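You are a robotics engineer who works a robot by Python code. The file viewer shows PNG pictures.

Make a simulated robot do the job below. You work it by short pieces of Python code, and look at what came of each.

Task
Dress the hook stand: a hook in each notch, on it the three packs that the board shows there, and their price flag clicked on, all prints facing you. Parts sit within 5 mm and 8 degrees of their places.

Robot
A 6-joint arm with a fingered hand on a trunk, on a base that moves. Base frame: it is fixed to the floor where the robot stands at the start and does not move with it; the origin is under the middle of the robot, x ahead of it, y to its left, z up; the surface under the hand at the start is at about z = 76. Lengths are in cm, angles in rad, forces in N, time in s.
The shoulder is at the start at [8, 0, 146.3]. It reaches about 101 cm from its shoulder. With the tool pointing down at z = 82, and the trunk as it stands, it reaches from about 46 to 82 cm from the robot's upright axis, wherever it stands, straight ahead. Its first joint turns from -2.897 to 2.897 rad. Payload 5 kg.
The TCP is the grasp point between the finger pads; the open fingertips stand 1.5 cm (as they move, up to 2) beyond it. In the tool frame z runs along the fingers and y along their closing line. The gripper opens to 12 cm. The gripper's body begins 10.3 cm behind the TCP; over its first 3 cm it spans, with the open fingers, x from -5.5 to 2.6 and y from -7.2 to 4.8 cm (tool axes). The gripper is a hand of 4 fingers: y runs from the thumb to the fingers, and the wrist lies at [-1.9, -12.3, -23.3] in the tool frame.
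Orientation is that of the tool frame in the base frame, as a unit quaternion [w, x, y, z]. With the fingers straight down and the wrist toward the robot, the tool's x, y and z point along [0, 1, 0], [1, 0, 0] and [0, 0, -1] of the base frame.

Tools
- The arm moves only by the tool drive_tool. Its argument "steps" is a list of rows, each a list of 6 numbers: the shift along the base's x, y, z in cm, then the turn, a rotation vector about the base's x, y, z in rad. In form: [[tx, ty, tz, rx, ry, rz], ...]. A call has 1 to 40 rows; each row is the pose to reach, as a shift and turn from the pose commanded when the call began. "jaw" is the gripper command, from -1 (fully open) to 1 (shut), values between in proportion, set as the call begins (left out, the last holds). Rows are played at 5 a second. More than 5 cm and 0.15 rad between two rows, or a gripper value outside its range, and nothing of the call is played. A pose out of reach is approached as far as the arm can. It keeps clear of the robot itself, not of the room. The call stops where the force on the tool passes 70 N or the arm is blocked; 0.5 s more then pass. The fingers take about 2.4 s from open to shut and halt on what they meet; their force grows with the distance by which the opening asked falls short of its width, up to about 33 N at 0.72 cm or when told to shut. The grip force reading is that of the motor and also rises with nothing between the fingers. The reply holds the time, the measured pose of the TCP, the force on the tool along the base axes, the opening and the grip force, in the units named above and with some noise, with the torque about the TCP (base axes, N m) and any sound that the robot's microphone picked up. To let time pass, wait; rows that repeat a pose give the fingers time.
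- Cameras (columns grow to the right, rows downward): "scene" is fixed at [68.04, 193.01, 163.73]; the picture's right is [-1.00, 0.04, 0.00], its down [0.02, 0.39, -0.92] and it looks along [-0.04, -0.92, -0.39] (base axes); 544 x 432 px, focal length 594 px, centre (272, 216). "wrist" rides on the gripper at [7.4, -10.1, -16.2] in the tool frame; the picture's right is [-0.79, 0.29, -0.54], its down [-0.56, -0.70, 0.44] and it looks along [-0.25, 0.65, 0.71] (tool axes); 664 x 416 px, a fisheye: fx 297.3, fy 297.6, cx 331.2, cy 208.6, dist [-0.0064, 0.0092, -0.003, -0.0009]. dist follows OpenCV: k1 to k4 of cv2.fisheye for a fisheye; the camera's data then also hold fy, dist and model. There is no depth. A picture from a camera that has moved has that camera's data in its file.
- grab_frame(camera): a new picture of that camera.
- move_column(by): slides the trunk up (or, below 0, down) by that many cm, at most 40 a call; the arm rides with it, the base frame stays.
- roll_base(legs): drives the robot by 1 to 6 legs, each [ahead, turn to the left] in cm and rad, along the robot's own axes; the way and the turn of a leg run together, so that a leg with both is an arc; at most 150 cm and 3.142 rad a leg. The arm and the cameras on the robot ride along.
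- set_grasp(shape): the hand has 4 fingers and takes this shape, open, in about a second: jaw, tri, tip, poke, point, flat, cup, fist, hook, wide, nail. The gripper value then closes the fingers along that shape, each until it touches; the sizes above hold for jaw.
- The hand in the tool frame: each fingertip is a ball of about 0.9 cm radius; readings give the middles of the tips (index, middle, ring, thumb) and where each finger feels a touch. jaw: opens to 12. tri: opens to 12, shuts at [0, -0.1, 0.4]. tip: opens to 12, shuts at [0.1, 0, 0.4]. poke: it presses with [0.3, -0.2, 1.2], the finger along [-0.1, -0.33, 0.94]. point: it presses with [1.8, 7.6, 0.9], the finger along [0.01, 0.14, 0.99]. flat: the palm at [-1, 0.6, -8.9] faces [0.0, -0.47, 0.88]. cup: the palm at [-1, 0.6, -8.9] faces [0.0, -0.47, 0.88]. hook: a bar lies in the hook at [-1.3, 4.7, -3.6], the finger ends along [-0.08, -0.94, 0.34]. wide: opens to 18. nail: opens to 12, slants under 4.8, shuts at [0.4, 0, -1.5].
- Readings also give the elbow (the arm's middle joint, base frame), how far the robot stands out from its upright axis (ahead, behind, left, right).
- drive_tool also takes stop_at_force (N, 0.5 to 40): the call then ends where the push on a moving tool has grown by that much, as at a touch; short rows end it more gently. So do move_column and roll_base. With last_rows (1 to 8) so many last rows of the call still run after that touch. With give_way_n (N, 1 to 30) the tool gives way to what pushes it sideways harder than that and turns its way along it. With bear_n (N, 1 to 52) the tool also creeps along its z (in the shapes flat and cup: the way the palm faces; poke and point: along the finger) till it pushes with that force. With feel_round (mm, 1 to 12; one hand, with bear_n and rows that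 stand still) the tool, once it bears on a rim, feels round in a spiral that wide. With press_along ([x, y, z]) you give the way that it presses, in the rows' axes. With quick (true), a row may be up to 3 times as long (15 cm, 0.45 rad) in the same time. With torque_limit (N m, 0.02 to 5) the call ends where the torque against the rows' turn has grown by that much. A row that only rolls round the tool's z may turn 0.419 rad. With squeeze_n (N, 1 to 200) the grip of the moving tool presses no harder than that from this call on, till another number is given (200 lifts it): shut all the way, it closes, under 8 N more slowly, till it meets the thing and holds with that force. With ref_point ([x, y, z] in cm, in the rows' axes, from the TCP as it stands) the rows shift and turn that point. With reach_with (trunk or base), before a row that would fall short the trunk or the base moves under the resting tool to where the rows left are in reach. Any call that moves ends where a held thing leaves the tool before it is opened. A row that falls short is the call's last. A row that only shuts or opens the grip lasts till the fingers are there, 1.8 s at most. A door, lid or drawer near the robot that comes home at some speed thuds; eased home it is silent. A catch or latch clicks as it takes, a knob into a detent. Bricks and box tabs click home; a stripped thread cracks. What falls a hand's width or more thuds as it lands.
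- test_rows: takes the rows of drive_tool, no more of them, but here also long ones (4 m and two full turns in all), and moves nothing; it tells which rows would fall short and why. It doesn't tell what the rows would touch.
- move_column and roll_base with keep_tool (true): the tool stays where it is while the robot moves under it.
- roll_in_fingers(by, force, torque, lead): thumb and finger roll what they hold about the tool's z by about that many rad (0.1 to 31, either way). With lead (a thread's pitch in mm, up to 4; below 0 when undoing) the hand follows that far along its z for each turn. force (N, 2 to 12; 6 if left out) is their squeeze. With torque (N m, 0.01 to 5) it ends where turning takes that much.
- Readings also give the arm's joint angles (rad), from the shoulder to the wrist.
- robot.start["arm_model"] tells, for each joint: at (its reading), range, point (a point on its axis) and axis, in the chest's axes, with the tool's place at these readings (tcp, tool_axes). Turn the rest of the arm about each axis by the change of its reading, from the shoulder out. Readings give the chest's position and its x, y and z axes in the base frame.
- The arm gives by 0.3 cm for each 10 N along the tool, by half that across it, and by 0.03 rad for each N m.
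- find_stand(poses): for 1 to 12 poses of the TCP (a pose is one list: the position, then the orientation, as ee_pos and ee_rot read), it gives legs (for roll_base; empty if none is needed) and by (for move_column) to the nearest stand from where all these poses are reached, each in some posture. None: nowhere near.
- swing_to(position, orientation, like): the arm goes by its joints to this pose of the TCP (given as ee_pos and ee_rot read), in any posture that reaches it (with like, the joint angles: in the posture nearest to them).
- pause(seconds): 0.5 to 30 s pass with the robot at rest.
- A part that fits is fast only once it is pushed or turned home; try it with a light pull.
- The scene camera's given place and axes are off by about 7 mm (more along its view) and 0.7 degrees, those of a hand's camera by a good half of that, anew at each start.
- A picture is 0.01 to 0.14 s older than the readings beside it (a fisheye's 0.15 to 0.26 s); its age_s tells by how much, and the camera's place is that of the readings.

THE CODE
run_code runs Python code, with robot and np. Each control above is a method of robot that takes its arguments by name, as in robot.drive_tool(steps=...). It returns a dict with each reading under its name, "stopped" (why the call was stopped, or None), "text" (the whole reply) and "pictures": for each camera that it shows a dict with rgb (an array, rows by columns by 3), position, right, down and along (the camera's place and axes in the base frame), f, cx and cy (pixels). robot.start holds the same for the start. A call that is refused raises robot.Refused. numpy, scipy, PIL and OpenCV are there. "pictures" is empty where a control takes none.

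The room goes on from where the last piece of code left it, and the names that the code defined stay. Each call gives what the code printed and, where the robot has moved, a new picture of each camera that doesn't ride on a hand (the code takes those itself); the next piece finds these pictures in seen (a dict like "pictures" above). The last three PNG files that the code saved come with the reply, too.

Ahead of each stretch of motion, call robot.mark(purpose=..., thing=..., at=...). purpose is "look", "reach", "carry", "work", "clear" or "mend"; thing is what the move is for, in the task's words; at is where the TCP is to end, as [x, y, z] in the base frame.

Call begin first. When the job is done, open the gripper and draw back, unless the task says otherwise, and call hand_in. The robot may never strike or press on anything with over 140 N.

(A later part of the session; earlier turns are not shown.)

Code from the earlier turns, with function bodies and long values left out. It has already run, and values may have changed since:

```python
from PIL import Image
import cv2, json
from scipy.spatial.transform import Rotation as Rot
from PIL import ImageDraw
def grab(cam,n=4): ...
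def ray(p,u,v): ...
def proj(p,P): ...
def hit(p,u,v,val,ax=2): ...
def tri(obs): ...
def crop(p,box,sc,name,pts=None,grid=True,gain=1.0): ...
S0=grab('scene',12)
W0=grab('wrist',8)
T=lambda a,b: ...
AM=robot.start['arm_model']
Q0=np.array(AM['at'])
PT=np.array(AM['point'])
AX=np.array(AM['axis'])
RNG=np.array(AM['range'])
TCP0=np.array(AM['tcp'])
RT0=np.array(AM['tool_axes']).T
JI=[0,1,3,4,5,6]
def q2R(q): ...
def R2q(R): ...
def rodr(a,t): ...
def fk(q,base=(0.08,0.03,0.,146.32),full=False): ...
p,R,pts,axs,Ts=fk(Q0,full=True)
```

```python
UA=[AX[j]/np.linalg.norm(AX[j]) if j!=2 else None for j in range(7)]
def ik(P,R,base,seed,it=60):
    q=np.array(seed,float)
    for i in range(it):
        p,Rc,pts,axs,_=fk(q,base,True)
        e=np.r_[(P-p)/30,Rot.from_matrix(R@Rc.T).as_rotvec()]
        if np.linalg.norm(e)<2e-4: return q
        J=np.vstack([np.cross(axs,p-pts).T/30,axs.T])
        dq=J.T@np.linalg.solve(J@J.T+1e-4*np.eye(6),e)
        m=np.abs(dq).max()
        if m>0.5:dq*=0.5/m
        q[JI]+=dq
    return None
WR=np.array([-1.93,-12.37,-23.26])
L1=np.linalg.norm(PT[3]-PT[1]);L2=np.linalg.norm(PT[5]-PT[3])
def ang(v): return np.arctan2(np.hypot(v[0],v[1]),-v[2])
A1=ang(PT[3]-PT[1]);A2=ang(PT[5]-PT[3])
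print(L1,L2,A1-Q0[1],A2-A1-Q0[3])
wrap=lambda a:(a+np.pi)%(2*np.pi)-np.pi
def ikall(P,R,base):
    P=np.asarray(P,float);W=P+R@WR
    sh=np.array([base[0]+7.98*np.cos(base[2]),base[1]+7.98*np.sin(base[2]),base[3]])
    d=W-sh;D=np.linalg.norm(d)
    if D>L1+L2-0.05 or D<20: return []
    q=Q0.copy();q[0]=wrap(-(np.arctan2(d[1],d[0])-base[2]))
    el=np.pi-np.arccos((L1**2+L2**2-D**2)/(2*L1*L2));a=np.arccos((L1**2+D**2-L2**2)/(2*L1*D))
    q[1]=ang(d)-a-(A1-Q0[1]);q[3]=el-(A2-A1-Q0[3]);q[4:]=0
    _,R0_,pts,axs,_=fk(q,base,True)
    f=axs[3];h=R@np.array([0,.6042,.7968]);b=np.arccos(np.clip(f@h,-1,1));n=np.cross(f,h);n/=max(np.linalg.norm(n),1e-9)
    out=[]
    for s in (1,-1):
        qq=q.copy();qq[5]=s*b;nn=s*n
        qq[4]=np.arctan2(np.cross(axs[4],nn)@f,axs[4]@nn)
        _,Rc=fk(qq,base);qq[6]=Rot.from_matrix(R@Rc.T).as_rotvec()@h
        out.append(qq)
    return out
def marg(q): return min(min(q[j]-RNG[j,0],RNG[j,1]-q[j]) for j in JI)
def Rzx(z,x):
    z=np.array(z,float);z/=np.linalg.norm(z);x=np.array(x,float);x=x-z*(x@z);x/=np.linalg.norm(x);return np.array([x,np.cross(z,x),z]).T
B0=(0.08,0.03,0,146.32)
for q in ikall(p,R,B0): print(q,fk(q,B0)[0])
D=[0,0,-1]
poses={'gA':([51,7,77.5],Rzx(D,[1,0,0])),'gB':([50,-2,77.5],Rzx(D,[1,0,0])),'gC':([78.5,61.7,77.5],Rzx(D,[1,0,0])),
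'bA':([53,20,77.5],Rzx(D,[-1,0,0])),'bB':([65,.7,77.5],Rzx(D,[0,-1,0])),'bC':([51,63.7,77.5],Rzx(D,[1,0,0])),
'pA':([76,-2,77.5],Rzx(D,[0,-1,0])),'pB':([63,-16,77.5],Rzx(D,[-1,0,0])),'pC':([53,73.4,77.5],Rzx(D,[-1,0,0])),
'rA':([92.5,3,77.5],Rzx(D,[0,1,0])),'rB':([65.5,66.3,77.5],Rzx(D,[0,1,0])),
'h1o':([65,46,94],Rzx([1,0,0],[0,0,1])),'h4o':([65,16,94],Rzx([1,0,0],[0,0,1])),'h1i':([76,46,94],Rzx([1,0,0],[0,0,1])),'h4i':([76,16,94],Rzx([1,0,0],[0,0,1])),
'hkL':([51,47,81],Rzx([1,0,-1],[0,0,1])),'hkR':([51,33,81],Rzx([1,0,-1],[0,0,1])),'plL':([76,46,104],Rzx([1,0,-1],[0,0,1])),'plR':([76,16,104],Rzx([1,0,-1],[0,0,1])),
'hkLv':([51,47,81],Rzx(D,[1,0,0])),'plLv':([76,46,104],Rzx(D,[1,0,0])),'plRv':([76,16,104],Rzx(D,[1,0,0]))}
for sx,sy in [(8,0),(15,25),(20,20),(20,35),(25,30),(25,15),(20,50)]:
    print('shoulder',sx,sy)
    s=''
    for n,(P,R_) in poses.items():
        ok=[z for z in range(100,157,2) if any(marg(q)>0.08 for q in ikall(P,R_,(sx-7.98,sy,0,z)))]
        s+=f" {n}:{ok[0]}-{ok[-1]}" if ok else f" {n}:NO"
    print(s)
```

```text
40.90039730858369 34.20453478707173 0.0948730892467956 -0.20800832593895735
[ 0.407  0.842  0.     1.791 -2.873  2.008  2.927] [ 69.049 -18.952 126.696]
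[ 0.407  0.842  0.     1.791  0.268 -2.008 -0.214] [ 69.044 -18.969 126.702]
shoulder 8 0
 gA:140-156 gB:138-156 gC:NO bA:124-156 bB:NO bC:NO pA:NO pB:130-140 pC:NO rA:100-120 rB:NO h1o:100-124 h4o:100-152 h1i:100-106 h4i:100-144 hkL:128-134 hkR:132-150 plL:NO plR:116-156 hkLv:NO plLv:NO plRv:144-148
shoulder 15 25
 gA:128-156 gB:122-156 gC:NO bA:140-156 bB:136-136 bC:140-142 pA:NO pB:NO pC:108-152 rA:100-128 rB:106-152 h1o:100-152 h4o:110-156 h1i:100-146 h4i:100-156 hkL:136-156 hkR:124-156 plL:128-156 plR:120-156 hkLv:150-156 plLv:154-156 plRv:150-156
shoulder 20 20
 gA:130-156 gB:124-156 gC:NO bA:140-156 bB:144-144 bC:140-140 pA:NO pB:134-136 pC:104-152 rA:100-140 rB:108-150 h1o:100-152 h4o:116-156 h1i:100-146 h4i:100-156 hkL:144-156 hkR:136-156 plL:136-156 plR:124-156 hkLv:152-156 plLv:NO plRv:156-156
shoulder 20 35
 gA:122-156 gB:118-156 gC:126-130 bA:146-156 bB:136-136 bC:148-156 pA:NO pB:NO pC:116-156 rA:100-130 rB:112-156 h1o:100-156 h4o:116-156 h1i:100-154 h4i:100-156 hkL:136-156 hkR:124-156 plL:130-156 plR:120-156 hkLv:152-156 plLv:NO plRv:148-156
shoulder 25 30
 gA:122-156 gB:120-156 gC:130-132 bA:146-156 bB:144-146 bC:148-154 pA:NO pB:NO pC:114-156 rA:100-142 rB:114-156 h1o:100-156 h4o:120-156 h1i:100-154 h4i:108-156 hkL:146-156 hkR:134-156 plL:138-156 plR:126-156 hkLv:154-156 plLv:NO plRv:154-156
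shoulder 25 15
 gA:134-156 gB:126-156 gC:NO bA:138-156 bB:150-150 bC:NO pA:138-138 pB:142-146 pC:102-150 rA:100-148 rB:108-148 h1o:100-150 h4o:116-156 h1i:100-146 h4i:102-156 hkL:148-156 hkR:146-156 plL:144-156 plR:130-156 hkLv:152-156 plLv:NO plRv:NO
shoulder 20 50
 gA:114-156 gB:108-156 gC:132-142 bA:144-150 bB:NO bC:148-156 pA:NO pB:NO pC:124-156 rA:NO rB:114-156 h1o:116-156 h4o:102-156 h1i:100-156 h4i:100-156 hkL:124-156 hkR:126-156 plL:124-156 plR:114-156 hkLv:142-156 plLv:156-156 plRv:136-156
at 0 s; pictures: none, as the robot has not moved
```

```python
LOG=[]   # wrist pictures with arm poses
ST=dict(robot.start)
def upd(r):
    global ST
    if 'ee_pos' in r: ST=r
    return r
def pose(): return np.array(ST['ee_pos'],float),q2R(ST['ee_rot'])
def wpic(tag,n=3):
    p=grab('wrist',n);p['tag']=tag;p['P'],p['R']=pose();p['tips']=np.array(ST['fingertips']);LOG.append(p);return p
def full(p,name,sc=2,pts=None,gain=1.25): crop(p,(0,0,p['rgb'].shape[1],p['rgb'].shape[0]),sc,name,pts=pts,gain=gain)
W0['tag']='start';W0['P'],W0['R']=pose();LOG.append(W0)
robot.mark(purpose='reach',thing='hook',at=[74,72,126])
r=upd(robot.roll_base(legs=[[3,0.5]]));W1=wpic('roll1');print(r['text'])
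r=upd(robot.roll_base(legs=[[6,0.5]]));W2=wpic('roll2');print(r['text'])
full(W1,'a.png');full(W2,'b.png')
```

```text
time: 2.2
ee_pos: [72.63, 16.86, 126.69]
ee_rot: [0.001, 0.511, 0.859, 0.002]
force: [-0.1, -0.2, -0.2]
torque: [0.06, 0.01, 0.0]
grip_width: 11.97
gripper_force: 0.0
shape: jaw
fingertips: [[0.75, 6.81, 0.39], [-1.38, 6.93, 0.56], [-3.64, 6.87, 0.01], [0.01, -6.93, 0.25]]
joint angles: [0.408, 0.843, 0.0, 1.789, 0.267, -2.011, -0.216]
elbow: [42.87, 7.74, 122.13]
trunk travel left (down, up): [-74.3, 9.7]
robot x, y, heading: [2.77, 0.87, 0.496]
stands out: [78.1, 29.6, 33.8, 33.8]
chest position: [2.97, 0.64, 146.41]
chest axes: [[0.8793, 0.4764, 0.0002], [-0.4764, 0.8793, 0.0005], [0.0001, -0.0006, 1.0]]
time: 4.4
ee_pos: [60.8, 52.42, 126.75]
ee_rot: [0.0, 0.283, 0.959, 0.001]
force: [-1.1, -0.4, -0.3]
torque: [0.01, -0.01, 0.03]
grip_width: 11.97
gripper_force: 0.0
shape: jaw
fingertips: [[0.75, 6.81, 0.39], [-1.38, 6.93, 0.56], [-3.64, 6.87, 0.01], [0.01, -6.93, 0.25]]
joint angles: [0.407, 0.843, 0.0, 1.789, 0.267, -2.011, -0.215]
elbow: [38.77, 29.72, 121.96]
trunk travel left (down, up): [-74.3, 9.7]
robot x, y, heading: [6.94, 5.05, 0.999]
stands out: [78.1, 29.6, 33.8, 33.8]
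chest position: [7.31, 4.71, 146.42]
chest axes: [[0.5417, 0.8406, 0.0004], [-0.8406, 0.5417, 0.0003], [0.0, -0.0005, 1.0]]
at 4 s; pictures: scene, a.png, b.png
```

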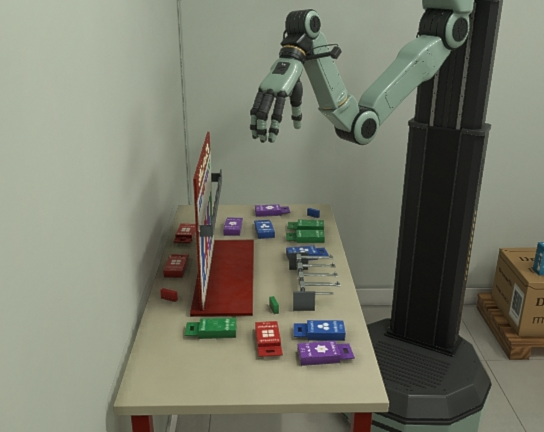

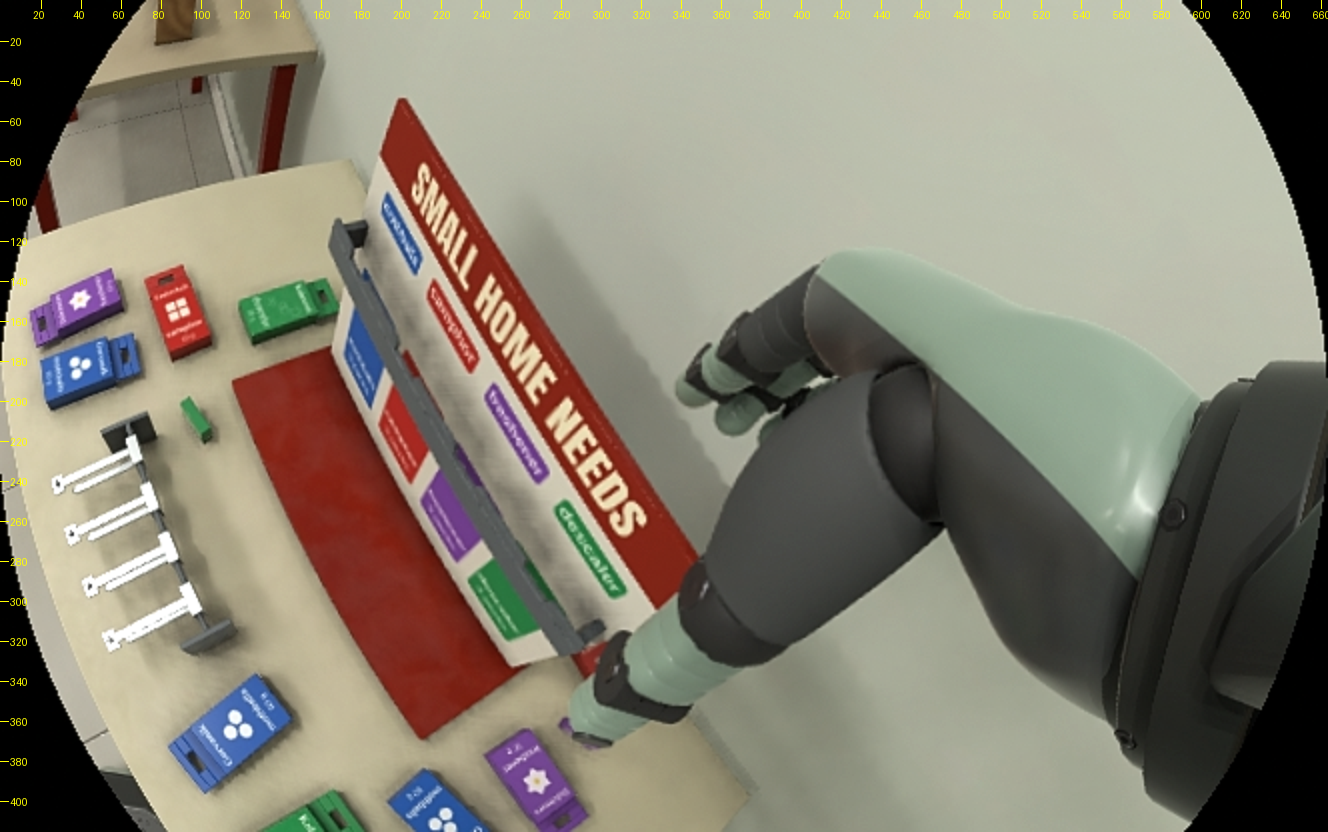

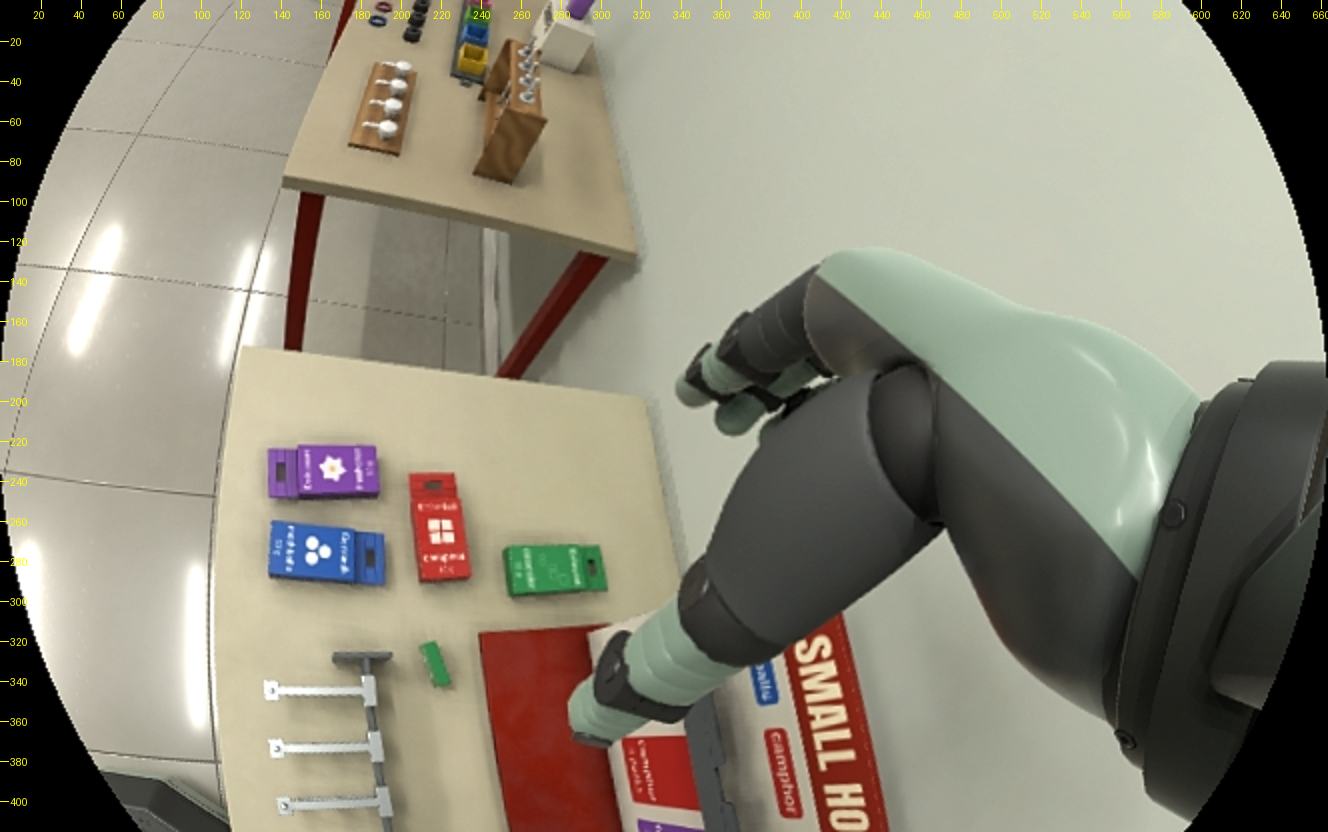

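```python
S1=grab('scene',8)
W2=wpic('roll2b',10)
crop(W2,(120,310,230,416),11,'a.png',gain=1.1)
crop(W1,(15,190,125,335),8,'b.png',gain=1.0)
crop(S1,(240,0,400,150),8,'c.png',gain=1.4)
```

```text
at 4 s; pictures: a.png, b.png, c.png
```

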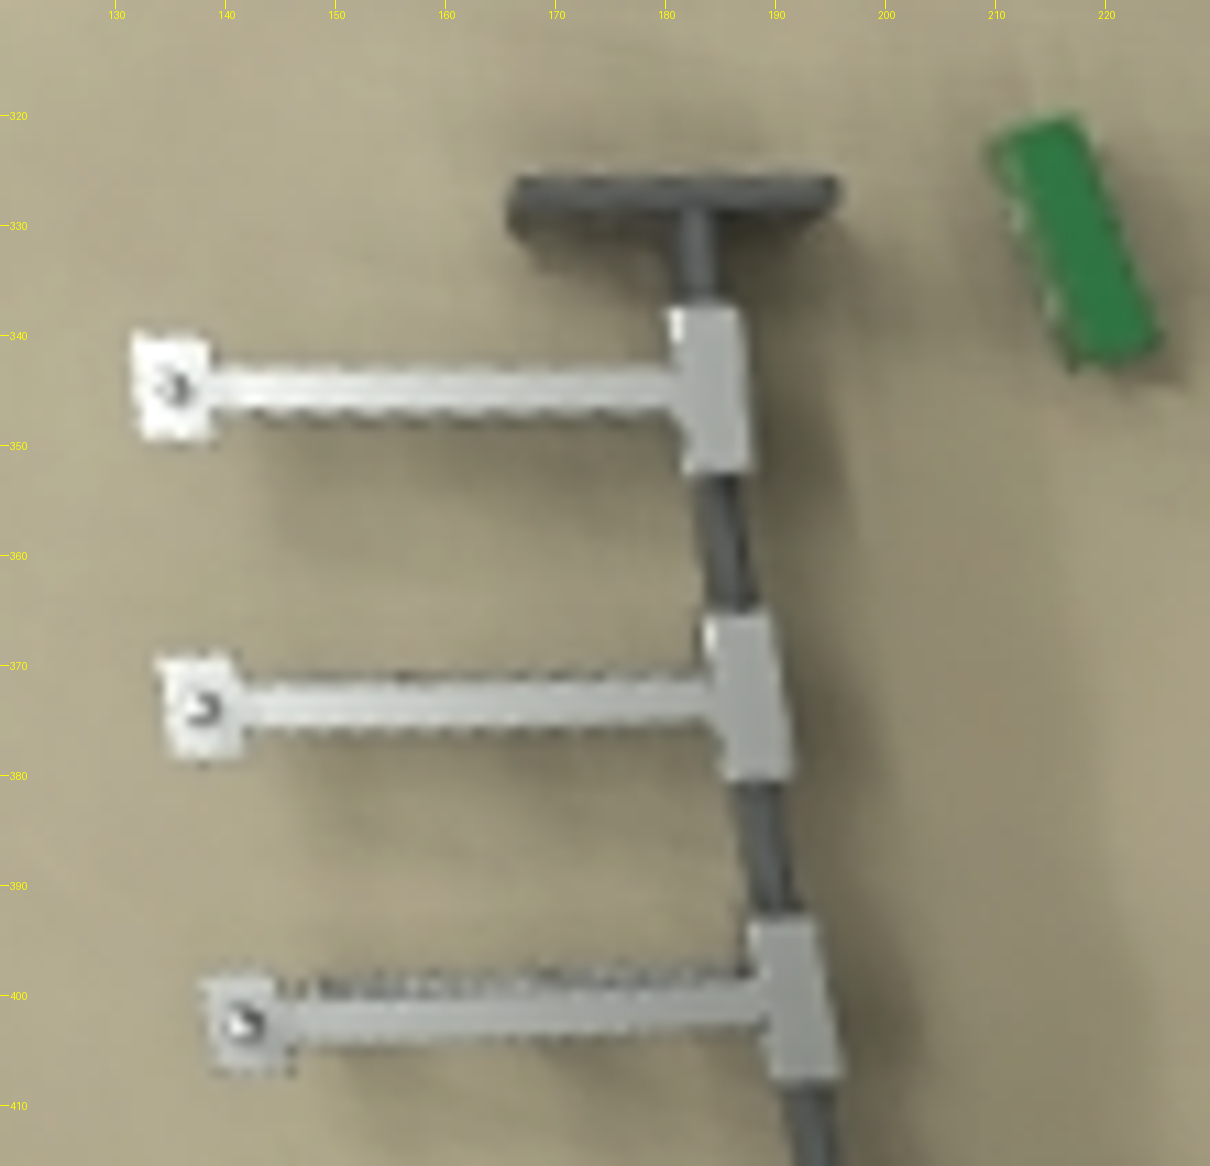

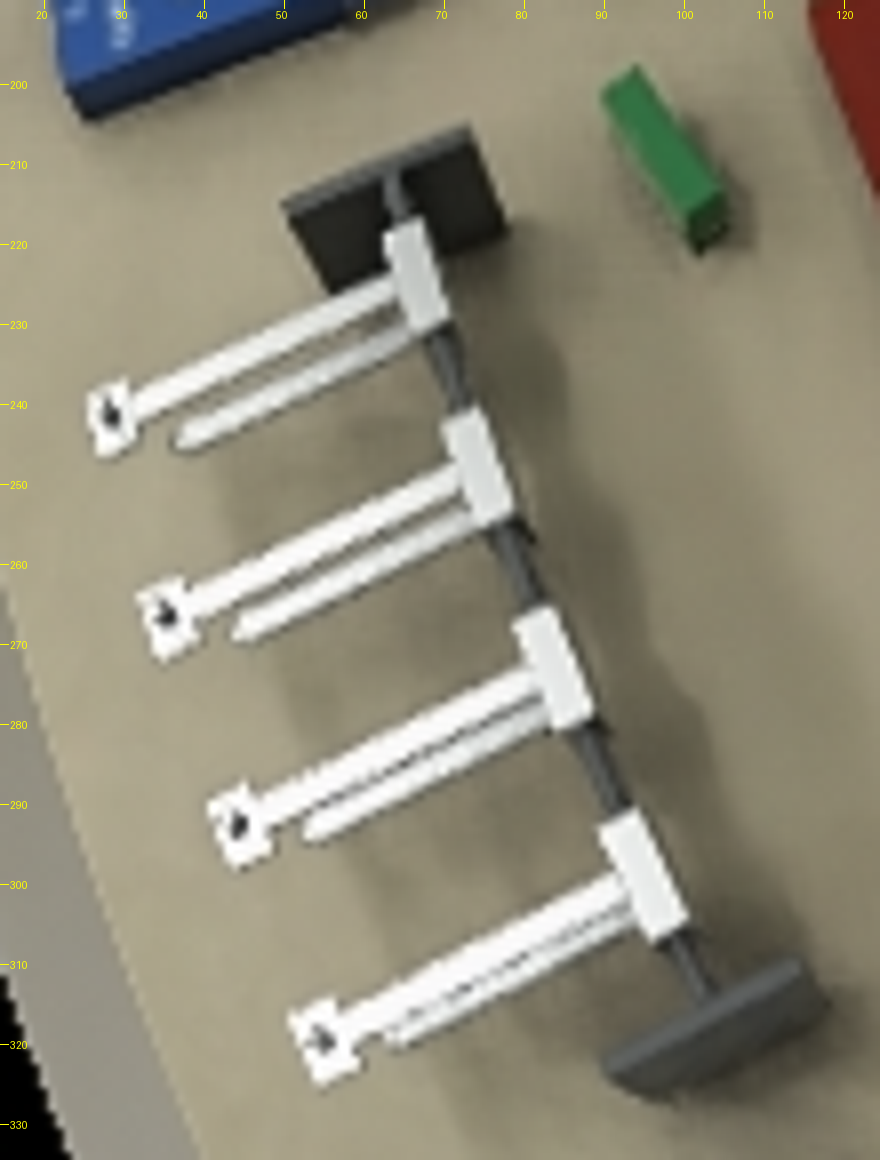

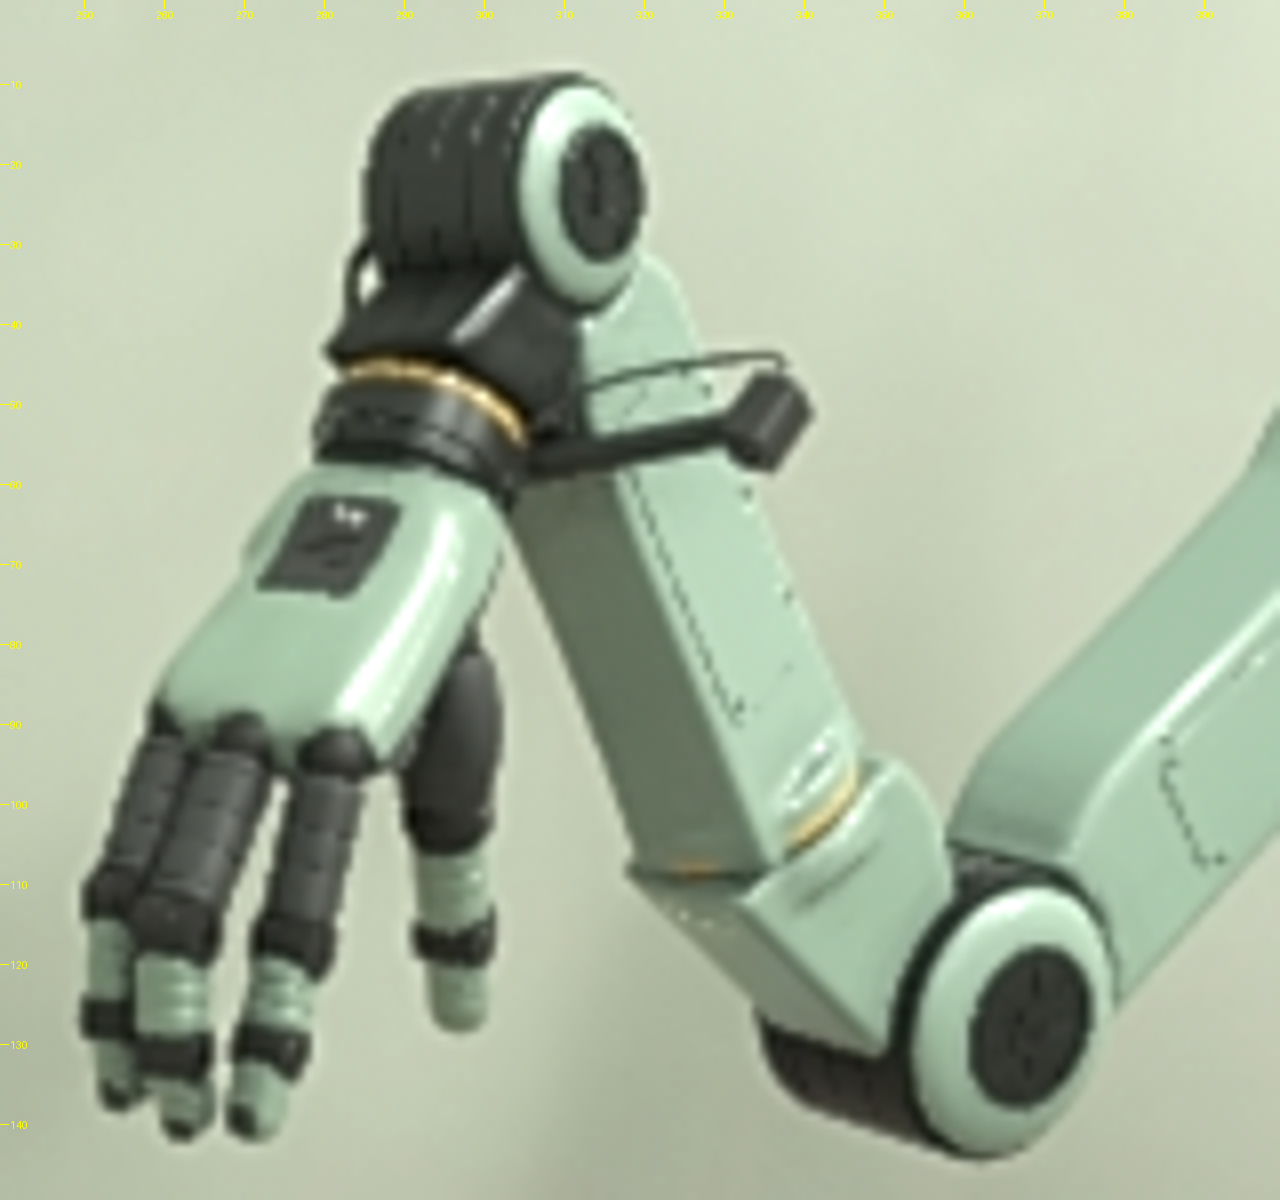

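```python
from scipy.optimize import least_squares
CAL={'wrist':np.zeros(6),'scene':np.zeros(6)}
def cor(p,c=None):
    raw=p.get('raw',p);k='wrist' if 'dist' in raw else 'scene'
    if c is None:c=CAL[k]
    Rc=np.array([raw['right'],raw['down'],raw['along']]).T
    U,_,Vt=np.linalg.svd(Rc);Rc=U@Vt
    Rn=Rc@Rot.from_rotvec(c[:3]).as_matrix()
    q=dict(raw);q['raw']=raw;q['position']=raw['position']+Rc@c[3:];q['right'],q['down'],q['along']=Rn.T
    return q
def plane_img(p,O,ex,ey,w,h,s):
    # picture of the plane through O; columns along ex, rows along ey; s px per cm
    a=(np.arange(int(w*s))+.5)/s-w/2;b=(np.arange(int(h*s))+.5)/s-h/2
    A,B=np.meshgrid(a,b);P=np.asarray(O,float)+A[...,None]*np.asarray(ex,float)+B[...,None]*np.asarray(ey,float)
    uv=proj(p,P).astype(np.float32)
    return cv2.remap(p['rgb'],uv[...,0],uv[...,1],cv2.INTER_CUBIC),P
def top(p,c,z,w,h,s,step=1,gain=1.2):
    # view from above, +x up, +y left
    im,P=plane_img(p,[c[0],c[1],z],[0,-1,0],[-1,0,0],w,h,s)
    im=Image.fromarray(np.clip(im*gain,0,255).astype(np.uint8));d=ImageDraw.Draw(im,'RGBA')
    for y in np.arange(np.ceil((c[1]-w/2)/step)*step,c[1]+w/2,step):
        u=(c[1]+w/2-y)*s;d.line([(u,0),(u,h*s)],fill=(255,255,0,50));d.text((u-6,0),'%g'%y,fill='yellow')
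    for x in np.arange(np.ceil((c[0]-h/2)/step)*step,c[0]+h/2,step):
        v=(c[0]+h/2-x)*s;d.line([(0,v),(w*s,v)],fill=(255,255,0,50));d.text((0,v-5),'%g'%x,fill='yellow')
    return im
def cat(ims,name,vert=False):
    if vert:
        o=Image.new('RGB',(max(i.width for i in ims),sum(i.height for i in ims)));y=0
        for i in ims:o.paste(i,(0,y));y+=i.height
    else:
        o=Image.new('RGB',(sum(i.width for i in ims),max(i.height for i in ims)));x=0
        for i in ims:o.paste(i,(x,0));x+=i.width
    if name:o.save(name)
    return o
def logo(p,uv,z=78.3,rad=1.9):
    c=hit(p,*uv,z)
    for i in range(6):
        im,P=plane_img(p,c,[1,0,0],[0,1,0],5,5,12);m=im.astype(float).min(2);ins=np.linalg.norm(P-c,axis=2)<rad
        lo,hi=np.percentile(m[ins],15),np.percentile(m[ins],90);w_=np.clip((m-lo)/(hi-lo)*2-.5,0,1)*ins
        c=(P*w_[...,None]).sum((0,1))/w_.sum()
    return proj(p,c)
OBS={}
def add(n,p,uv): OBS.setdefault(n,[]).append((p.get('raw',p),np.array(uv,float)))
for n,p,uv in [('pA',S0,(232.5,222.7)),('pA',W0,(153.5,260)),('pA',W1,(268,390)),('pB',S0,(269,207)),('pB',W0,(180.5,350)),('bB',S0,(264.5,225.5)),('bB',W0,(115.5,294.5)),
  ('rA',S0,(185.3,229.3)),('rA',W0,(175,195)),('bA',W0,(20,284.5)),('bA',W1,(118,361.5)),('pC',S0,(321,348.5)),('pC',W1,(40,149.5)),('pC',W2,(166,234)),
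  ('bC',S0,(324,326)),('bC',W1,(40,183)),('bC',W2,(158.5,275)),('rB',S0,(267.5,333)),('rB',W1,(88.5,154)),('rB',W2,(220,265.5))]:
    u=logo(p,uv);add(n,p,u)
for n,p,uv in [('pin1',W2,(135.3,344.6)),('pin1',W1,(28.6,241.3)),('pin1',S0,(337,282.7)),('pin2',W2,(137.8,373.8)),('pin2',W1,(35.4,266.2)),('pin2',S0,(334.5,273.2)),
 ('pin3',W2,(141.9,402.6)),('pin3',W1,(44.5,292.5)),('pin3',S0,(332.2,264.4)),('pin4',W1,(54.8,319.4)),('pin4',S0,(330,255.6)),
 ('sad1',W2,(184.2,345)),('sad1',W1,(66.4,223.8)),('sad1',S0,(302,282.6)),('sad2',W2,(187.5,372.8)),('sad2',W1,(74.3,247.7)),('sad3',W2,(191.8,400.3)),('sad3',W1,(83.6,273)),
 ('baseFR',S0,(253.3,239.3)),('baseFR',W0,(97.5,259.5)),('baseFR',W1,(211,369)),('baseFL',S0,(252.2,312.5)),('baseFL',W1,(115.5,190.3)),('baseFL',W2,(238.5,316)),
 ('tabBR',S0,(178,204.5)),('tabBR',W0,(277,245)),('tabBR',W1,(375,398)),('tabFL',S0,(388.5,403)),('tabFL',W2,(121.5,172.5)),('tabBL',S0,(114,406)),('tabBL',W2,(322.5,199)),('tabBL',W1,(175.5,79.5)),
 ('boardTR',S0,(208.5,131)),('boardTR',W0,(133,81.5)),('boardTL',W1,(200,49)),('boardTL',S0,(195.5,178.3))]:
    add(n,p,uv)
PTS={}
def ba(verbose=True):
    names=[n for n in OBS if len(OBS[n])>1]
    X0=[tri([(cor(p),*uv) for p,uv in OBS[n]])[0] for n in names]
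    pics={id(p):p for n in names for p,_ in OBS[n]}
    def res(x):
        C={k:cor(p,x[:6] if 'dist' in p else x[6:12]) for k,p in pics.items()}
        r=[x[:3]/0.008,x[3:6]/0.4,x[6:9]/0.012,x[9:12]/np.array([.7,.7,1.5])]
        for i,n in enumerate(names):
            X=x[12+3*i:15+3*i]
            for p,uv in OBS[n]:
                s=0.5 if 'dist' not in p else np.hypot(0.4,0.05*297/np.linalg.norm(X-p['position']))
                r.append((proj(C[id(p)],X)-uv)/s)
        return np.concatenate(r)
    o=least_squares(res,np.r_[CAL['wrist'],CAL['scene'],np.ravel(X0)],loss='soft_l1',x_scale='jac')
    CAL['wrist']=o.x[:6];CAL['scene']=o.x[6:12]
    sd=np.sqrt(np.diag(np.linalg.inv(o.jac.T@o.jac)))
    print('wrist',CAL['wrist'],'sd',sd[:6]);print('scene',CAL['scene'],'sd',sd[6:12])
    for i,n in enumerate(names):
        PTS[n]=o.x[12+3*i:15+3*i]
        if verbose:print(n,PTS[n].round(2),sd[12+3*i:15+3*i].round(2),[float(np.round(np.linalg.norm(proj(cor(p),PTS[n])-uv),1)) for p,uv in OBS[n]])
ba()
```

```text
wrist [-0.001 -0.006  0.    -0.01   0.133 -0.066] sd [0.005 0.005 0.003 0.305 0.345 0.356]
scene [-0.007 -0.006 -0.004 -0.207  0.017 -1.354] sd [0.004 0.004 0.007 0.619 0.553 1.393]
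pA [76.03 -1.64 77.72] [0.6  0.3  0.67] [0.1, 0.3, 0.4]
pB [ 62.57 -16.13  77.77] [0.5  0.31 0.77] [0.5, 0.2]
bB [64.85  1.15 77.73] [0.5  0.26 0.7 ] [0.4, 0.2]
rA [92.36  3.57 77.83] [0.72 0.36 0.62] [0.1, 0.1]
bA [52.45 20.48 77.71] [0.41 0.25 0.78] [0.4, 0.5]
pC [52.25 74.2  77.41] [0.45 0.54 0.59] [0.2, 0.2, 0.0]
bC [50.51 64.54 77.44] [0.42 0.47 0.61] [0.1, 0.2, 0.1]
rB [65.08 67.33 77.44] [0.53 0.52 0.56] [0.3, 0.2, 0.1]
pin1 [45.3  49.57 81.61] [0.36 0.35 0.62] [0.1, 0.1, 0.2]
pin2 [45.24 44.02 81.64] [0.35 0.32 0.63] [0.1, 0.1, 0.1]
pin3 [45.22 38.45 81.56] [0.35 0.29 0.64] [0.2, 0.1, 0.1]
pin4 [45.11 32.93 81.65] [0.35 0.27 0.66] [0.1, 0.2]
sad1 [55.04 49.45 81.77] [0.42 0.37 0.59] [0.1, 0.1, 0.1]
sad2 [55.   43.95 81.71] [0.42 0.35 0.64] [0.2, 0.2]
sad3 [54.95 38.4  81.64] [0.42 0.32 0.67] [0.4, 0.4]
baseFR [68.7   9.33 76.2 ] [0.54 0.27 0.67] [0.4, 0.2, 0.3]
baseFL [68.92 55.58 76.07] [0.55 0.46 0.58] [0.6, 0.2, 0.8]
tabBR [ 98.18 -25.09  75.63] [0.85 0.46 0.72] [0.4, 0.3, 1.1]
tabFL [39.1  90.8  74.52] [0.43 0.67 0.61] [0.4, 0.4]
tabBL [99.48 90.04 74.68] [0.8  0.76 0.51] [0.3, 0.5, 0.5]
boardTR [ 82.35  10.1  114.81] [0.53 0.34 0.45] [0.1, 0.0]
boardTL [ 82.76  54.24 114.66] [0.51 0.49 0.4 ] [0.1, 0.2]
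at 4 s; pictures: none, as the robot has not moved
```

```python
def Rpick(yaw,tilt=0):
    # yaw: direction of the tab; tilt>0: fingers point toward the tab (wrist leans over the bottom end)
    t=np.array([np.cos(yaw),np.sin(yaw),0]);return Rzx(np.sin(tilt)*t+np.cos(tilt)*np.array(D),t)
def Rhang(tilt=0): return Rzx([np.cos(tilt),0,np.sin(tilt)],[0,0,1])
rad=np.radians
def best(P,R_,sx,sy,z):
    qs=ikall(P,R_,(sx-7.98,sy,0,z))
    return max([min(marg(q),q[3]-0.3) for q in qs]) if qs else -9
PK={'gA':(51.5,7.5,0),'gB':(50.5,-1.5,0),'gC':(78.3,62.5,0),'bA':(52.5,20.5,186),'bB':(64.9,1.1,-82),'bC':(50.5,64.5,0),'pA':(76,-1.6,-92),'pB':(62.6,-16.1,185),'pC':(52.2,74.2,186),'rB':(65.1,67.3,95)}
def rngs(ok): return f"{ok[0]}-{ok[-1]}" if ok else "NO"
for sx,sy in [(16,34),(20,38),(25,32),(23,42),(26,45),(16,44)]:
    print('shoulder',sx,sy)
    for t in (20,30,40):
        Rh=Rpick(0,rad(t))
        print('  hook tilt',t,[ (z,round(min(best(P,Rh,sx,sy,z) for P in ([51.5,49.5,81],[51.5,33,81],[75,47,107],[75,17,107],[75,17,102],[60,47,104])),2)) for z in (146,151,156)])
    s='  '
    for n,(x,y,a) in PK.items():
        s+=f" {n}:"+'/'.join(rngs([z for z in range(110,157,2) if best([x,y,76.7],Rpick(rad(a),rad(t)),sx,sy,z)>0.08]) for t in (-12,0,12))
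    print(s)
    print('   hang',[rngs([z for z in range(110,157,2) if min(best([x,y,93],Rhang(0),sx,sy,z) for x in (62,76))>0.08]) for y in (47,37,27,17)])
```

```text
shoulder 16 34
  hook tilt 20 [(146, np.float64(-0.17)), (151, np.float64(-0.08)), (156, np.float64(0.02))]
  hook tilt 30 [(146, np.float64(-0.05)), (151, np.float64(0.04)), (156, np.float64(0.13))]
  hook tilt 40 [(146, np.float64(0.07)), (151, np.float64(0.16)), (156, np.float64(0.24))]
   gA:126-156/122-156/116-156 gB:120-156/116-156/112-156 gC:NO/NO/120-128 bA:142-156/144-156/146-152 bB:NO/132-132/134-136 bC:146-148/146-150/144-152 pA:NO/NO/NO pB:NO/NO/NO pC:112-156/114-156/118-152 rB:110-154/110-156/110-156
   hang ['110-150', '110-154', '114-156', '114-156']
shoulder 20 38
  hook tilt 20 [(146, np.float64(-0.19)), (151, np.float64(-0.09)), (156, np.float64(0.01))]
  hook tilt 30 [(146, np.float64(-0.06)), (151, np.float64(0.03)), (156, np.float64(0.13))]
  hook tilt 40 [(146, np.float64(0.07)), (151, np.float64(0.16)), (156, np.float64(0.25))]
   gA:124-156/120-156/114-156 gB:118-156/116-156/112-156 gC:NO/128-132/126-138 bA:146-156/148-156/148-154 bB:NO/134-134/134-138 bC:150-154/148-156/146-156 pA:NO/NO/NO pB:NO/NO/NO pC:114-156/118-156/122-156 rB:114-156/112-156/110-156
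   hang ['110-154', '116-156', '118-156', '116-156']
shoulder 25 32
  hook tilt 20 [(146, np.float64(-0.32)), (151, np.float64(-0.23)), (156, np.float64(-0.13))]
  hook tilt 30 [(146, np.float64(-0.21)), (151, np.float64(-0.12)), (156, np.float64(-0.03))]
  hook tilt 40 [(146, np.float64(-0.1)), (151, np.float64(-0.02)), (156, np.float64(0.06))]
   gA:126-156/122-156/122-156 gB:122-156/118-156/116-156 gC:NO/130-132/130-138 bA:146-156/148-156/150-156 bB:142-142/142-146/142-148 bC:150-152/148-154/148-154 pA:NO/NO/NO pB:NO/NO/NO pC:112-156/114-156/118-156 rB:116-156/114-156/110-156
   hang ['110-154', '116-156', '120-156', '120-156']
shoulder 23 42
  hook tilt 20 [(146, np.float64(-0.17)), (151, np.float64(-0.07)), (156, np.float64(0.04))]
  hook tilt 30 [(146, np.float64(-0.04)), (151, np.float64(0.06)), (156, np.float64(0.17))]
  hook tilt 40 [(146, np.float64(0.1)), (151, np.float64(0.19)), (156, np.float64(0.28))]
   gA:122-156/118-156/114-156 gB:116-156/114-156/110-156 gC:132-132/132-140/130-144 bA:148-156/148-156/148-154 bB:NO/134-136/134-140 bC:152-156/150-156/148-156 pA:NO/NO/NO pB:NO/NO/NO pC:116-156/120-156/124-156 rB:116-156/114-156/112-156
   hang ['114-156', '118-156', '120-156', '116-156']
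shoulder 26 45
  hook tilt 20 [(146, np.float64(-0.16)), (151, np.float64(-0.05)), (156, np.float64(0.06))]
  hook tilt 30 [(146, np.float64(-0.02)), (151, np.float64(0.09)), (156, np.float64(0.2))]
  hook tilt 40 [(146, np.float64(0.12)), (151, np.float64(0.22)), (156, np.float64(0.31))]
   gA:120-156/116-156/114-156 gB:114-156/112-156/110-156 gC:136-140/136-146/132-150 bA:148-156/150-156/150-154 bB:NO/134-136/134-140 bC:152-156/152-156/148-156 pA:NO/NO/NO pB:NO/NO/NO pC:116-156/122-156/126-156 rB:116-156/116-156/112-156
   hang ['118-156', '122-156', '120-156', '116-156']
shoulder 16 44
  hook tilt 20 [(146, np.float64(-0.07)), (151, np.float64(0.03)), (156, np.float64(0.14))]
  hook tilt 30 [(146, np.float64(0.07)), (151, np.float64(0.18)), (156, np.float64(0.28))]
  hook tilt 40 [(146, np.float64(0.23)), (151, np.float64(0.32)), (156, np.float64(0.42))]
   gA:120-156/116-156/112-156 gB:114-154/112-156/110-156 gC:NO/124-130/122-138 bA:144-154/144-152/144-146 bB:NO/NO/126-126 bC:148-154/146-156/144-156 pA:NO/NO/NO pB:NO/NO/NO pC:116-156/120-156/126-156 rB:112-156/110-156/110-156
   hang ['110-154', '114-156', '114-156', '110-154']
at 4 s; pictures: none, as the robot has not moved
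```

```python
from scipy.spatial.transform import Slerp
CMD=list(pose())
def basenow():
    c=ST['chest position'];a=ST['chest axes'][0];return (c[0],c[1],np.arctan2(a[1],a[0]),c[2])
def hand_spheres(w=8,ring=False):
    S=[((-1.9,-12.3,-23.3),4.8,'wrist'),((-1.9,-8.1,-17.7),3.8,'cuff'),((7.9,-11.1,-17.3),2.0,'cam'),((4.5,-9.8,-17.4),1.0,'strut')]
    for t in np.linspace(0,1,4):
        for x in (-3.9,-1.7,0.5): S.append(((x if t>0 else x*.6-.7,-5+7.5*t,-14.6+5.1*t),2.1,'palm'))
    for x0,x1 in [(1.5,.8),(-1.5,-1.4)]+([(-4.4,-3.6)] if ring else []):
        k=np.array([x0,3.2,-9.3]);m=np.array([(x0+x1)/2,3.8+.27*w,-4.7]);t_=np.array([x1,w/2+.9,.5])
        for t in (0,.33,.66,1): S.append((k+(m-k)*t,1.25,'fing'))
        for t in (.25,.5,.75): S.append((m+(t_-m)*t,1.1,'fing'))
        S.append((t_,.9,'tip'))
    k=np.array([0,-3,-11.5]);m=np.array([0,-2.6-.22*w,-5.5]);t_=np.array([0,-w/2-.9,.3])
    for t in (0,.5,1): S.append((k+(m-k)*t,2.0-.5*t,'thumb'))
    for t in (.25,.5,.75): S.append((m+(t_-m)*t,1.2,'thumb'))
    S.append((t_,.9,'tip'))
    return np.array([s[0] for s in S],float),np.array([s[1] for s in S]),[s[2] for s in S]
ZT=75.3
BOX={'table':([38,-26,71],[99.5,91,ZT]),'board':([82.2,10,ZT],[83.4,54.3,115.2]),'rail':([78.3,11,99],[82.5,53.5,103.3]),'wall':([100,-100,0],[120,200,250]),
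     'rack':([51.8,28.5,ZT],[58,53.5,81.5]),'plate':([68.6,9.3,ZT],[86.5,55.6,76.2])}
def boxd(C,b):
    lo,hi=np.array(b[0]),np.array(b[1]);d=np.maximum(lo-C,C-hi);return np.linalg.norm(np.maximum(d,0),axis=-1)+np.minimum(d.max(-1),0)
def clear(P,R_,q=None,base=None,w=8,held=None,skip=()):
    C,r,nm=hand_spheres(w);nm=list(nm)
    if held is not None:
        C=np.vstack([C,held[0]]);r=np.r_[r,held[1]];nm+=['held']*len(held[1])
    C=P+C@R_.T
    if q is not None:
        pts=fk(q,base,True)[2];t=np.linspace(0,1,9)[:,None]
        C=np.vstack([C,pts[1]+(pts[2]-pts[1])*t,pts[2]+(pts[4]-pts[2])*t,pts[2]]);r=np.r_[r,[5.2]*9,np.linspace(5.2,4.2,9),6.5];nm+=['upper']*9+['fore']*9+['elbow']
    out=[]
    for n,b in BOX.items():
        if n in skip:continue
        d=boxd(C,b)-r;i=d.argmin();out.append((round(float(d[i]),1),n,nm[i]))
    return sorted(out)
def path(wps,start=None,ds=3.5,da=0.11,rnd=4.0):
    # way through waypoints (P,R), corners rounded, eased at both ends
    P0,R0=start or CMD;W=[(np.array(P0,float),R0)]+[(np.array(p,float),r) for p,r in wps]
    L=[max(np.linalg.norm(b[0]-a[0])/ds,np.linalg.norm(Rot.from_matrix(b[1]@a[1].T).as_rotvec())/da,1e-3) for a,b in zip(W,W[1:])]
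    s=np.r_[0,np.cumsum(L)];sl=Slerp(s,Rot.from_matrix([w[1] for w in W]));PP=np.array([w[0] for w in W])
    n=max(1,int(np.ceil(s[-1]+(1 if s[-1]>2 else 0))));v=np.ones(n)
    if n>3:v[0]=v[-1]=.5
    u=np.cumsum(v)/v.sum()*s[-1];u=np.minimum(u,s[-1]);out=[]
    for t in u:
        h=min(rnd/ds,t,s[-1]-t);tt=np.clip(t+np.linspace(-h,h,5),0,s[-1])
        out.append((np.array([np.interp(tt,s,PP[:,k]).mean() for k in range(3)]),sl(tt).mean().as_matrix()))
    out[-1]=W[-1]
    return out
def torows(ps): return [np.r_[p-CMD[0],Rot.from_matrix(r@CMD[1].T).as_rotvec()].tolist() for p,r in ps]
def check(ps,base=None,q=None,w=8,held=None,skip=(),verbose=False):
    base=base or basenow();q=np.array(ST['joint angles'] if q is None else q,float);wm=(9,);wc=(99,);mj=0
    for i,(p,r) in enumerate(ps):
        q2=ik(p,r,base,q)
        if q2 is None: print('no IK at',i,p);return None
        mj=max(mj,np.abs(q2-q).max());q=q2
        m=[min(q[j]-RNG[j,0],RNG[j,1]-q[j]) for j in JI];m[2]=min(m[2],q[3]-.25);c=clear(p,r,q,base,w,held,skip)
        if verbose:print(i,p.round(1),q.round(2),c[0])
        if min(m)<wm[0]:wm=(round(float(min(m)),2),'j',JI[int(np.argmin(m))],'row',i)
        if c[0][0]<wc[0]:wc=c[0]+(i,)
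    print(len(ps),'rows; margin',wm,'clear',wc,'maxstep',round(mj,2),'q',q.round(2));return q
def brief(r):
    keys=['ee_pos','force','torque','grip_width','gripper_force']
    extra={k:v for k,v in r.items() if k not in robot.start and k not in('pictures',)}
    print(' '.join(f"{k}={r.get(k)}" for k in keys),'STOP:'+str(r['stopped']) if r['stopped'] else '',extra if extra else '')
def run(ps,**kw):
    r=None
    for i in range(0,len(ps),40):
        ch=ps[i:i+40];r=upd(robot.drive_tool(steps=torows(ch),**kw))
        P,R_=pose();e=P-ch[-1][0];ea=Rot.from_matrix(R_@ch[-1][1].T).as_rotvec()
        if r['stopped'] or 'bear_n' in kw or 'give_way_n' in kw or np.linalg.norm(e)>1 or np.linalg.norm(ea)>.06:
            CMD[:]=[P,R_];brief(r);print('  off target',e,ea);
            if r['stopped']: return r
        else:
            CMD[:]=[ch[-1][0].copy(),ch[-1][1].copy()];brief(r);print('  err',e.round(2),ea.round(3))
    return r
def jawfor(w): return float(np.clip(1-w/6,-1,1))
RH=Rpick(0,rad(32))
b=basenow();print(b,ST['joint angles'])
for z in (146.4,154):
    bb=b[:3]+(z,);st=(CMD[0]+[0,0,z-b[3]],CMD[1])
    q=check(path([([58,49.5,100],RH)],start=st),bb,verbose=z>150)
```

```text
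(7.31, 4.71, np.float64(0.9983533240003925), 146.42) [0.407, 0.843, 0.0, 1.789, 0.267, -2.011, -0.215]
25 rows; margin (-0.0, 'j', 5, 'row', 24) clear (15.5, 'rail', 'tip', 16) maxstep 0.13 q [-0.    0.59  0.    1.21 -0.85 -2.01  2.47]
0 [ 60.7  52.4 133.6] [ 0.4   0.82  0.    1.81  0.24 -1.99 -0.18] (24.2, 'board', 'tip')
1 [ 60.6  52.2 132.2] [ 0.39  0.76  0.    1.86  0.17 -1.94 -0.11] (23.1, 'board', 'tip')
2 [ 60.5  52.1 130.8] [ 0.37  0.71  0.    1.91  0.1  -1.9  -0.03] (22.1, 'board', 'tip')
3 [ 60.4  52.  129.3] [ 0.35  0.66  0.    1.94  0.03 -1.85  0.05] (21.2, 'board', 'tip')
4 [ 60.3  51.9 127.9] [ 0.33  0.61  0.    1.97 -0.05 -1.81  0.14] (20.3, 'board', 'tip')
5 [ 60.2  51.8 126.5] [ 0.3   0.56  0.    1.99 -0.13 -1.76  0.23] (19.5, 'board', 'tip')
6 [ 60.   51.6 125. ] [ 0.27  0.51  0.    2.   -0.21 -1.72  0.33] (18.8, 'board', 'tip')
7 [ 59.9  51.5 123.6] [ 0.24  0.47  0.    2.   -0.29 -1.68  0.43] (18.3, 'board', 'tip')
8 [ 59.8  51.4 122.2] [ 0.21  0.44  0.    1.99 -0.37 -1.64  0.55] (17.9, 'board', 'tip')
9 [ 59.7  51.3 120.7] [ 0.18  0.41  0.    1.97 -0.46 -1.61  0.67] (17.6, 'board', 'tip')
10 [ 59.6  51.1 119.3] [ 0.15  0.39  0.    1.95 -0.54 -1.6   0.8 ] (17.4, 'board', 'tip')
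11 [ 59.5  51.  117.9] [ 0.12  0.37  0.    1.92 -0.61 -1.59  0.93] (17.2, 'board', 'tip')
12 [ 59.3  50.9 116.4] [ 0.1   0.36  0.    1.88 -0.69 -1.59  1.06] (17.2, 'board', 'tip')
13 [ 59.2  50.8 115. ] [ 0.07  0.35  0.    1.83 -0.75 -1.6   1.2 ] (17.3, 'board', 'tip')
14 [ 59.1  50.7 113.6] [ 0.05  0.35  0.    1.78 -0.8  -1.62  1.33] (17.4, 'rail', 'tip')
15 [ 59.   50.5 112.2] [ 0.03  0.36  0.    1.72 -0.85 -1.64  1.47] (16.9, 'rail', 'tip')
16 [ 58.9  50.4 110.7] [ 0.02  0.37  0.    1.65 -0.88 -1.67  1.61] (16.5, 'rail', 'tip')
17 [ 58.8  50.3 109.3] [ 0.01  0.39  0.    1.58 -0.91 -1.71  1.74] (16.2, 'rail', 'tip')
18 [ 58.6  50.2 107.9] [-0.    0.41  0.    1.5  -0.92 -1.74  1.88] (16.1, 'rail', 'tip')
19 [ 58.5  50.  106.4] [-0.01  0.43  0.    1.42 -0.92 -1.77  2.01] (16.2, 'rail', 'tip')
20 [ 58.4  49.9 105. ] [-0.01  0.46  0.    1.34 -0.91 -1.8   2.15] (16.5, 'rail', 'tip')
21 [ 58.3  49.8 103.6] [-0.01  0.49  0.    1.25 -0.89 -1.83  2.29] (17.0, 'rail', 'tip')
22 [ 58.2  49.7 102.1] [-0.01  0.53  0.    1.15 -0.85 -1.85  2.42] (17.5, 'rail', 'tip')
23 [ 58.1  49.6 100.7] [-0.    0.57  0.    1.04 -0.81 -1.86  2.57] (17.2, 'rack', 'tip')
24 [ 58.   49.5 100. ] [-0.    0.59  0.    0.99 -0.79 -1.86  2.64] (16.4, 'rack', 'tip')
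25 rows; margin (0.02, 'j', 5, 'row', 0) clear (16.1, 'rail', 'tip', 18) maxstep 0.14 q [-0.    0.59  0.    0.99 -0.79 -1.86  2.64]
at 4 s; pictures: none, as the robot has not moved
```

```python
def roll_sim(b,legs,n=6):
    x,y,h,z=b;out=[]
    for L,t in legs:
        for i in range(n):
            x+=L/n*np.cos(h+t/n/2);y+=L/n*np.sin(h+t/n/2);h+=t/n;out.append((x,y,h,z))
    return out
LEGS=[[8,0.4],[19,0],[6,-0.7]]
Pm=np.array([55,49.5,104.])
bb=b[:3]+(154.4,);ps=path([(Pm,RH)],start=(CMD[0]+[0,0,8],CMD[1]));q=check(ps,bb)
for bs in roll_sim(bb,LEGS,3):
    q=ik(Pm,RH,bs,q);print(np.round(bs,2),q.round(2))
def column(by,keep=False):
    z0=ST['chest position'][2]
    r=upd(robot.move_column(by=float(by),keep_tool=True) if keep else robot.move_column(by=float(by)));brief(r);print('  chest',r['chest position'])
    if not keep: CMD[0]=CMD[0]+[0,0,by]
    return r
robot.mark(purpose='reach',thing='hook',at=[55,49.5,104])
column(8)
r=upd(robot.set_grasp(shape='tri'));print(r['text'])
CMD[:]=pose()
ps=path([(Pm,RH)])
run(ps,jaw=jawfor(5));W3=wpic('app1',6);print(ST['fingertips'],ST['joint angles'],ST['chest position'])
full(W3,'a.png')
```

```text
25 rows; margin (0.02, 'j', 5, 'row', 24) clear (19.1, 'board', 'tip', 11) maxstep 0.14 q [-0.04  0.54  0.    1.19 -0.82 -1.99  2.56]
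[  8.6    7.04   1.13 154.4 ] [ 0.11  0.46  0.    1.31 -0.84 -2.01  2.5 ]
[  9.57   9.53   1.27 154.4 ] [ 0.27  0.4   0.    1.41 -0.86 -2.01  2.45]
[ 10.2   12.12   1.4  154.4 ] [ 0.44  0.34  0.    1.5  -0.87 -2.    2.4 ]
[ 11.29  18.36   1.4  154.4 ] [ 0.5   0.21  0.    1.7  -0.89 -2.    2.31]
[ 12.38  24.6    1.4  154.4 ] [ 0.58  0.08  0.    1.86 -0.89 -1.97  2.23]
[ 13.46  30.84   1.4  154.4 ] [ 0.68 -0.05  0.    2.   -0.89 -1.91  2.15]
[ 14.03  32.75   1.17 154.4 ] [ 0.43 -0.11  0.    2.07 -0.89 -1.92  2.16]
[ 15.03  34.49   0.93 154.4 ] [ 0.15 -0.17  0.    2.13 -0.89 -1.94  2.19]
[ 16.4   35.94   0.7  154.4 ] [-0.14 -0.22  0.    2.17 -0.9  -1.99  2.24]
ee_pos=[60.71, 52.48, 134.68] force=[-0.5, -0.5, 0.7] torque=[0.02, 0.0, 0.0] grip_width=11.97 gripper_force=0.1  
  chest [7.32, 4.83, 154.27]
time: 6.9
ee_pos: [60.63, 52.43, 134.69]
ee_rot: [0.0, 0.283, 0.959, 0.002]
force: [0.1, 0.7, 0.4]
torque: [0.01, -0.01, -0.01]
grip_width: 11.84
gripper_force: 0.1
shape: tri
fingertips: [[1.1, 6.83, 0.38], [-1.16, 6.91, 0.47], [-3.44, -0.87, -6.24], [0.02, -6.99, 0.22]]
joint angles: [0.407, 0.841, 0.0, 1.791, 0.267, -2.009, -0.215]
elbow: [38.99, 30.06, 130.09]
trunk travel left (down, up): [-82.3, 1.7]
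robot x, y, heading: [6.94, 5.05, 0.999]
stands out: [78.1, 29.6, 33.8, 33.8]
chest position: [7.29, 4.81, 154.27]
chest axes: [[0.5421, 0.8403, 0.0], [-0.8403, 0.5421, 0.0001], [0.0, 0.0, 1.0]]
ee_pos=[55.0, 49.56, 103.88] force=[-0.4, -0.2, 0.0] torque=[0.02, 0.01, -0.01] grip_width=5.05 gripper_force=0.2  {"joints allow a turn about the tool's z of": [0.0, -4.712]}
  err [ 0.    0.06 -0.12] [ 0.001 -0.003  0.002]
[[1.1, 3.32, 0.43], [-1.1, 3.43, 0.27], [-3.31, -0.83, -6.51], [-0.06, -3.65, 0.34]] [-0.045, 0.531, 0.0, 1.199, -0.826, -1.99, 2.557] [7.32, 4.87, 154.27]
at 12 s; pictures: scene, a.png
```

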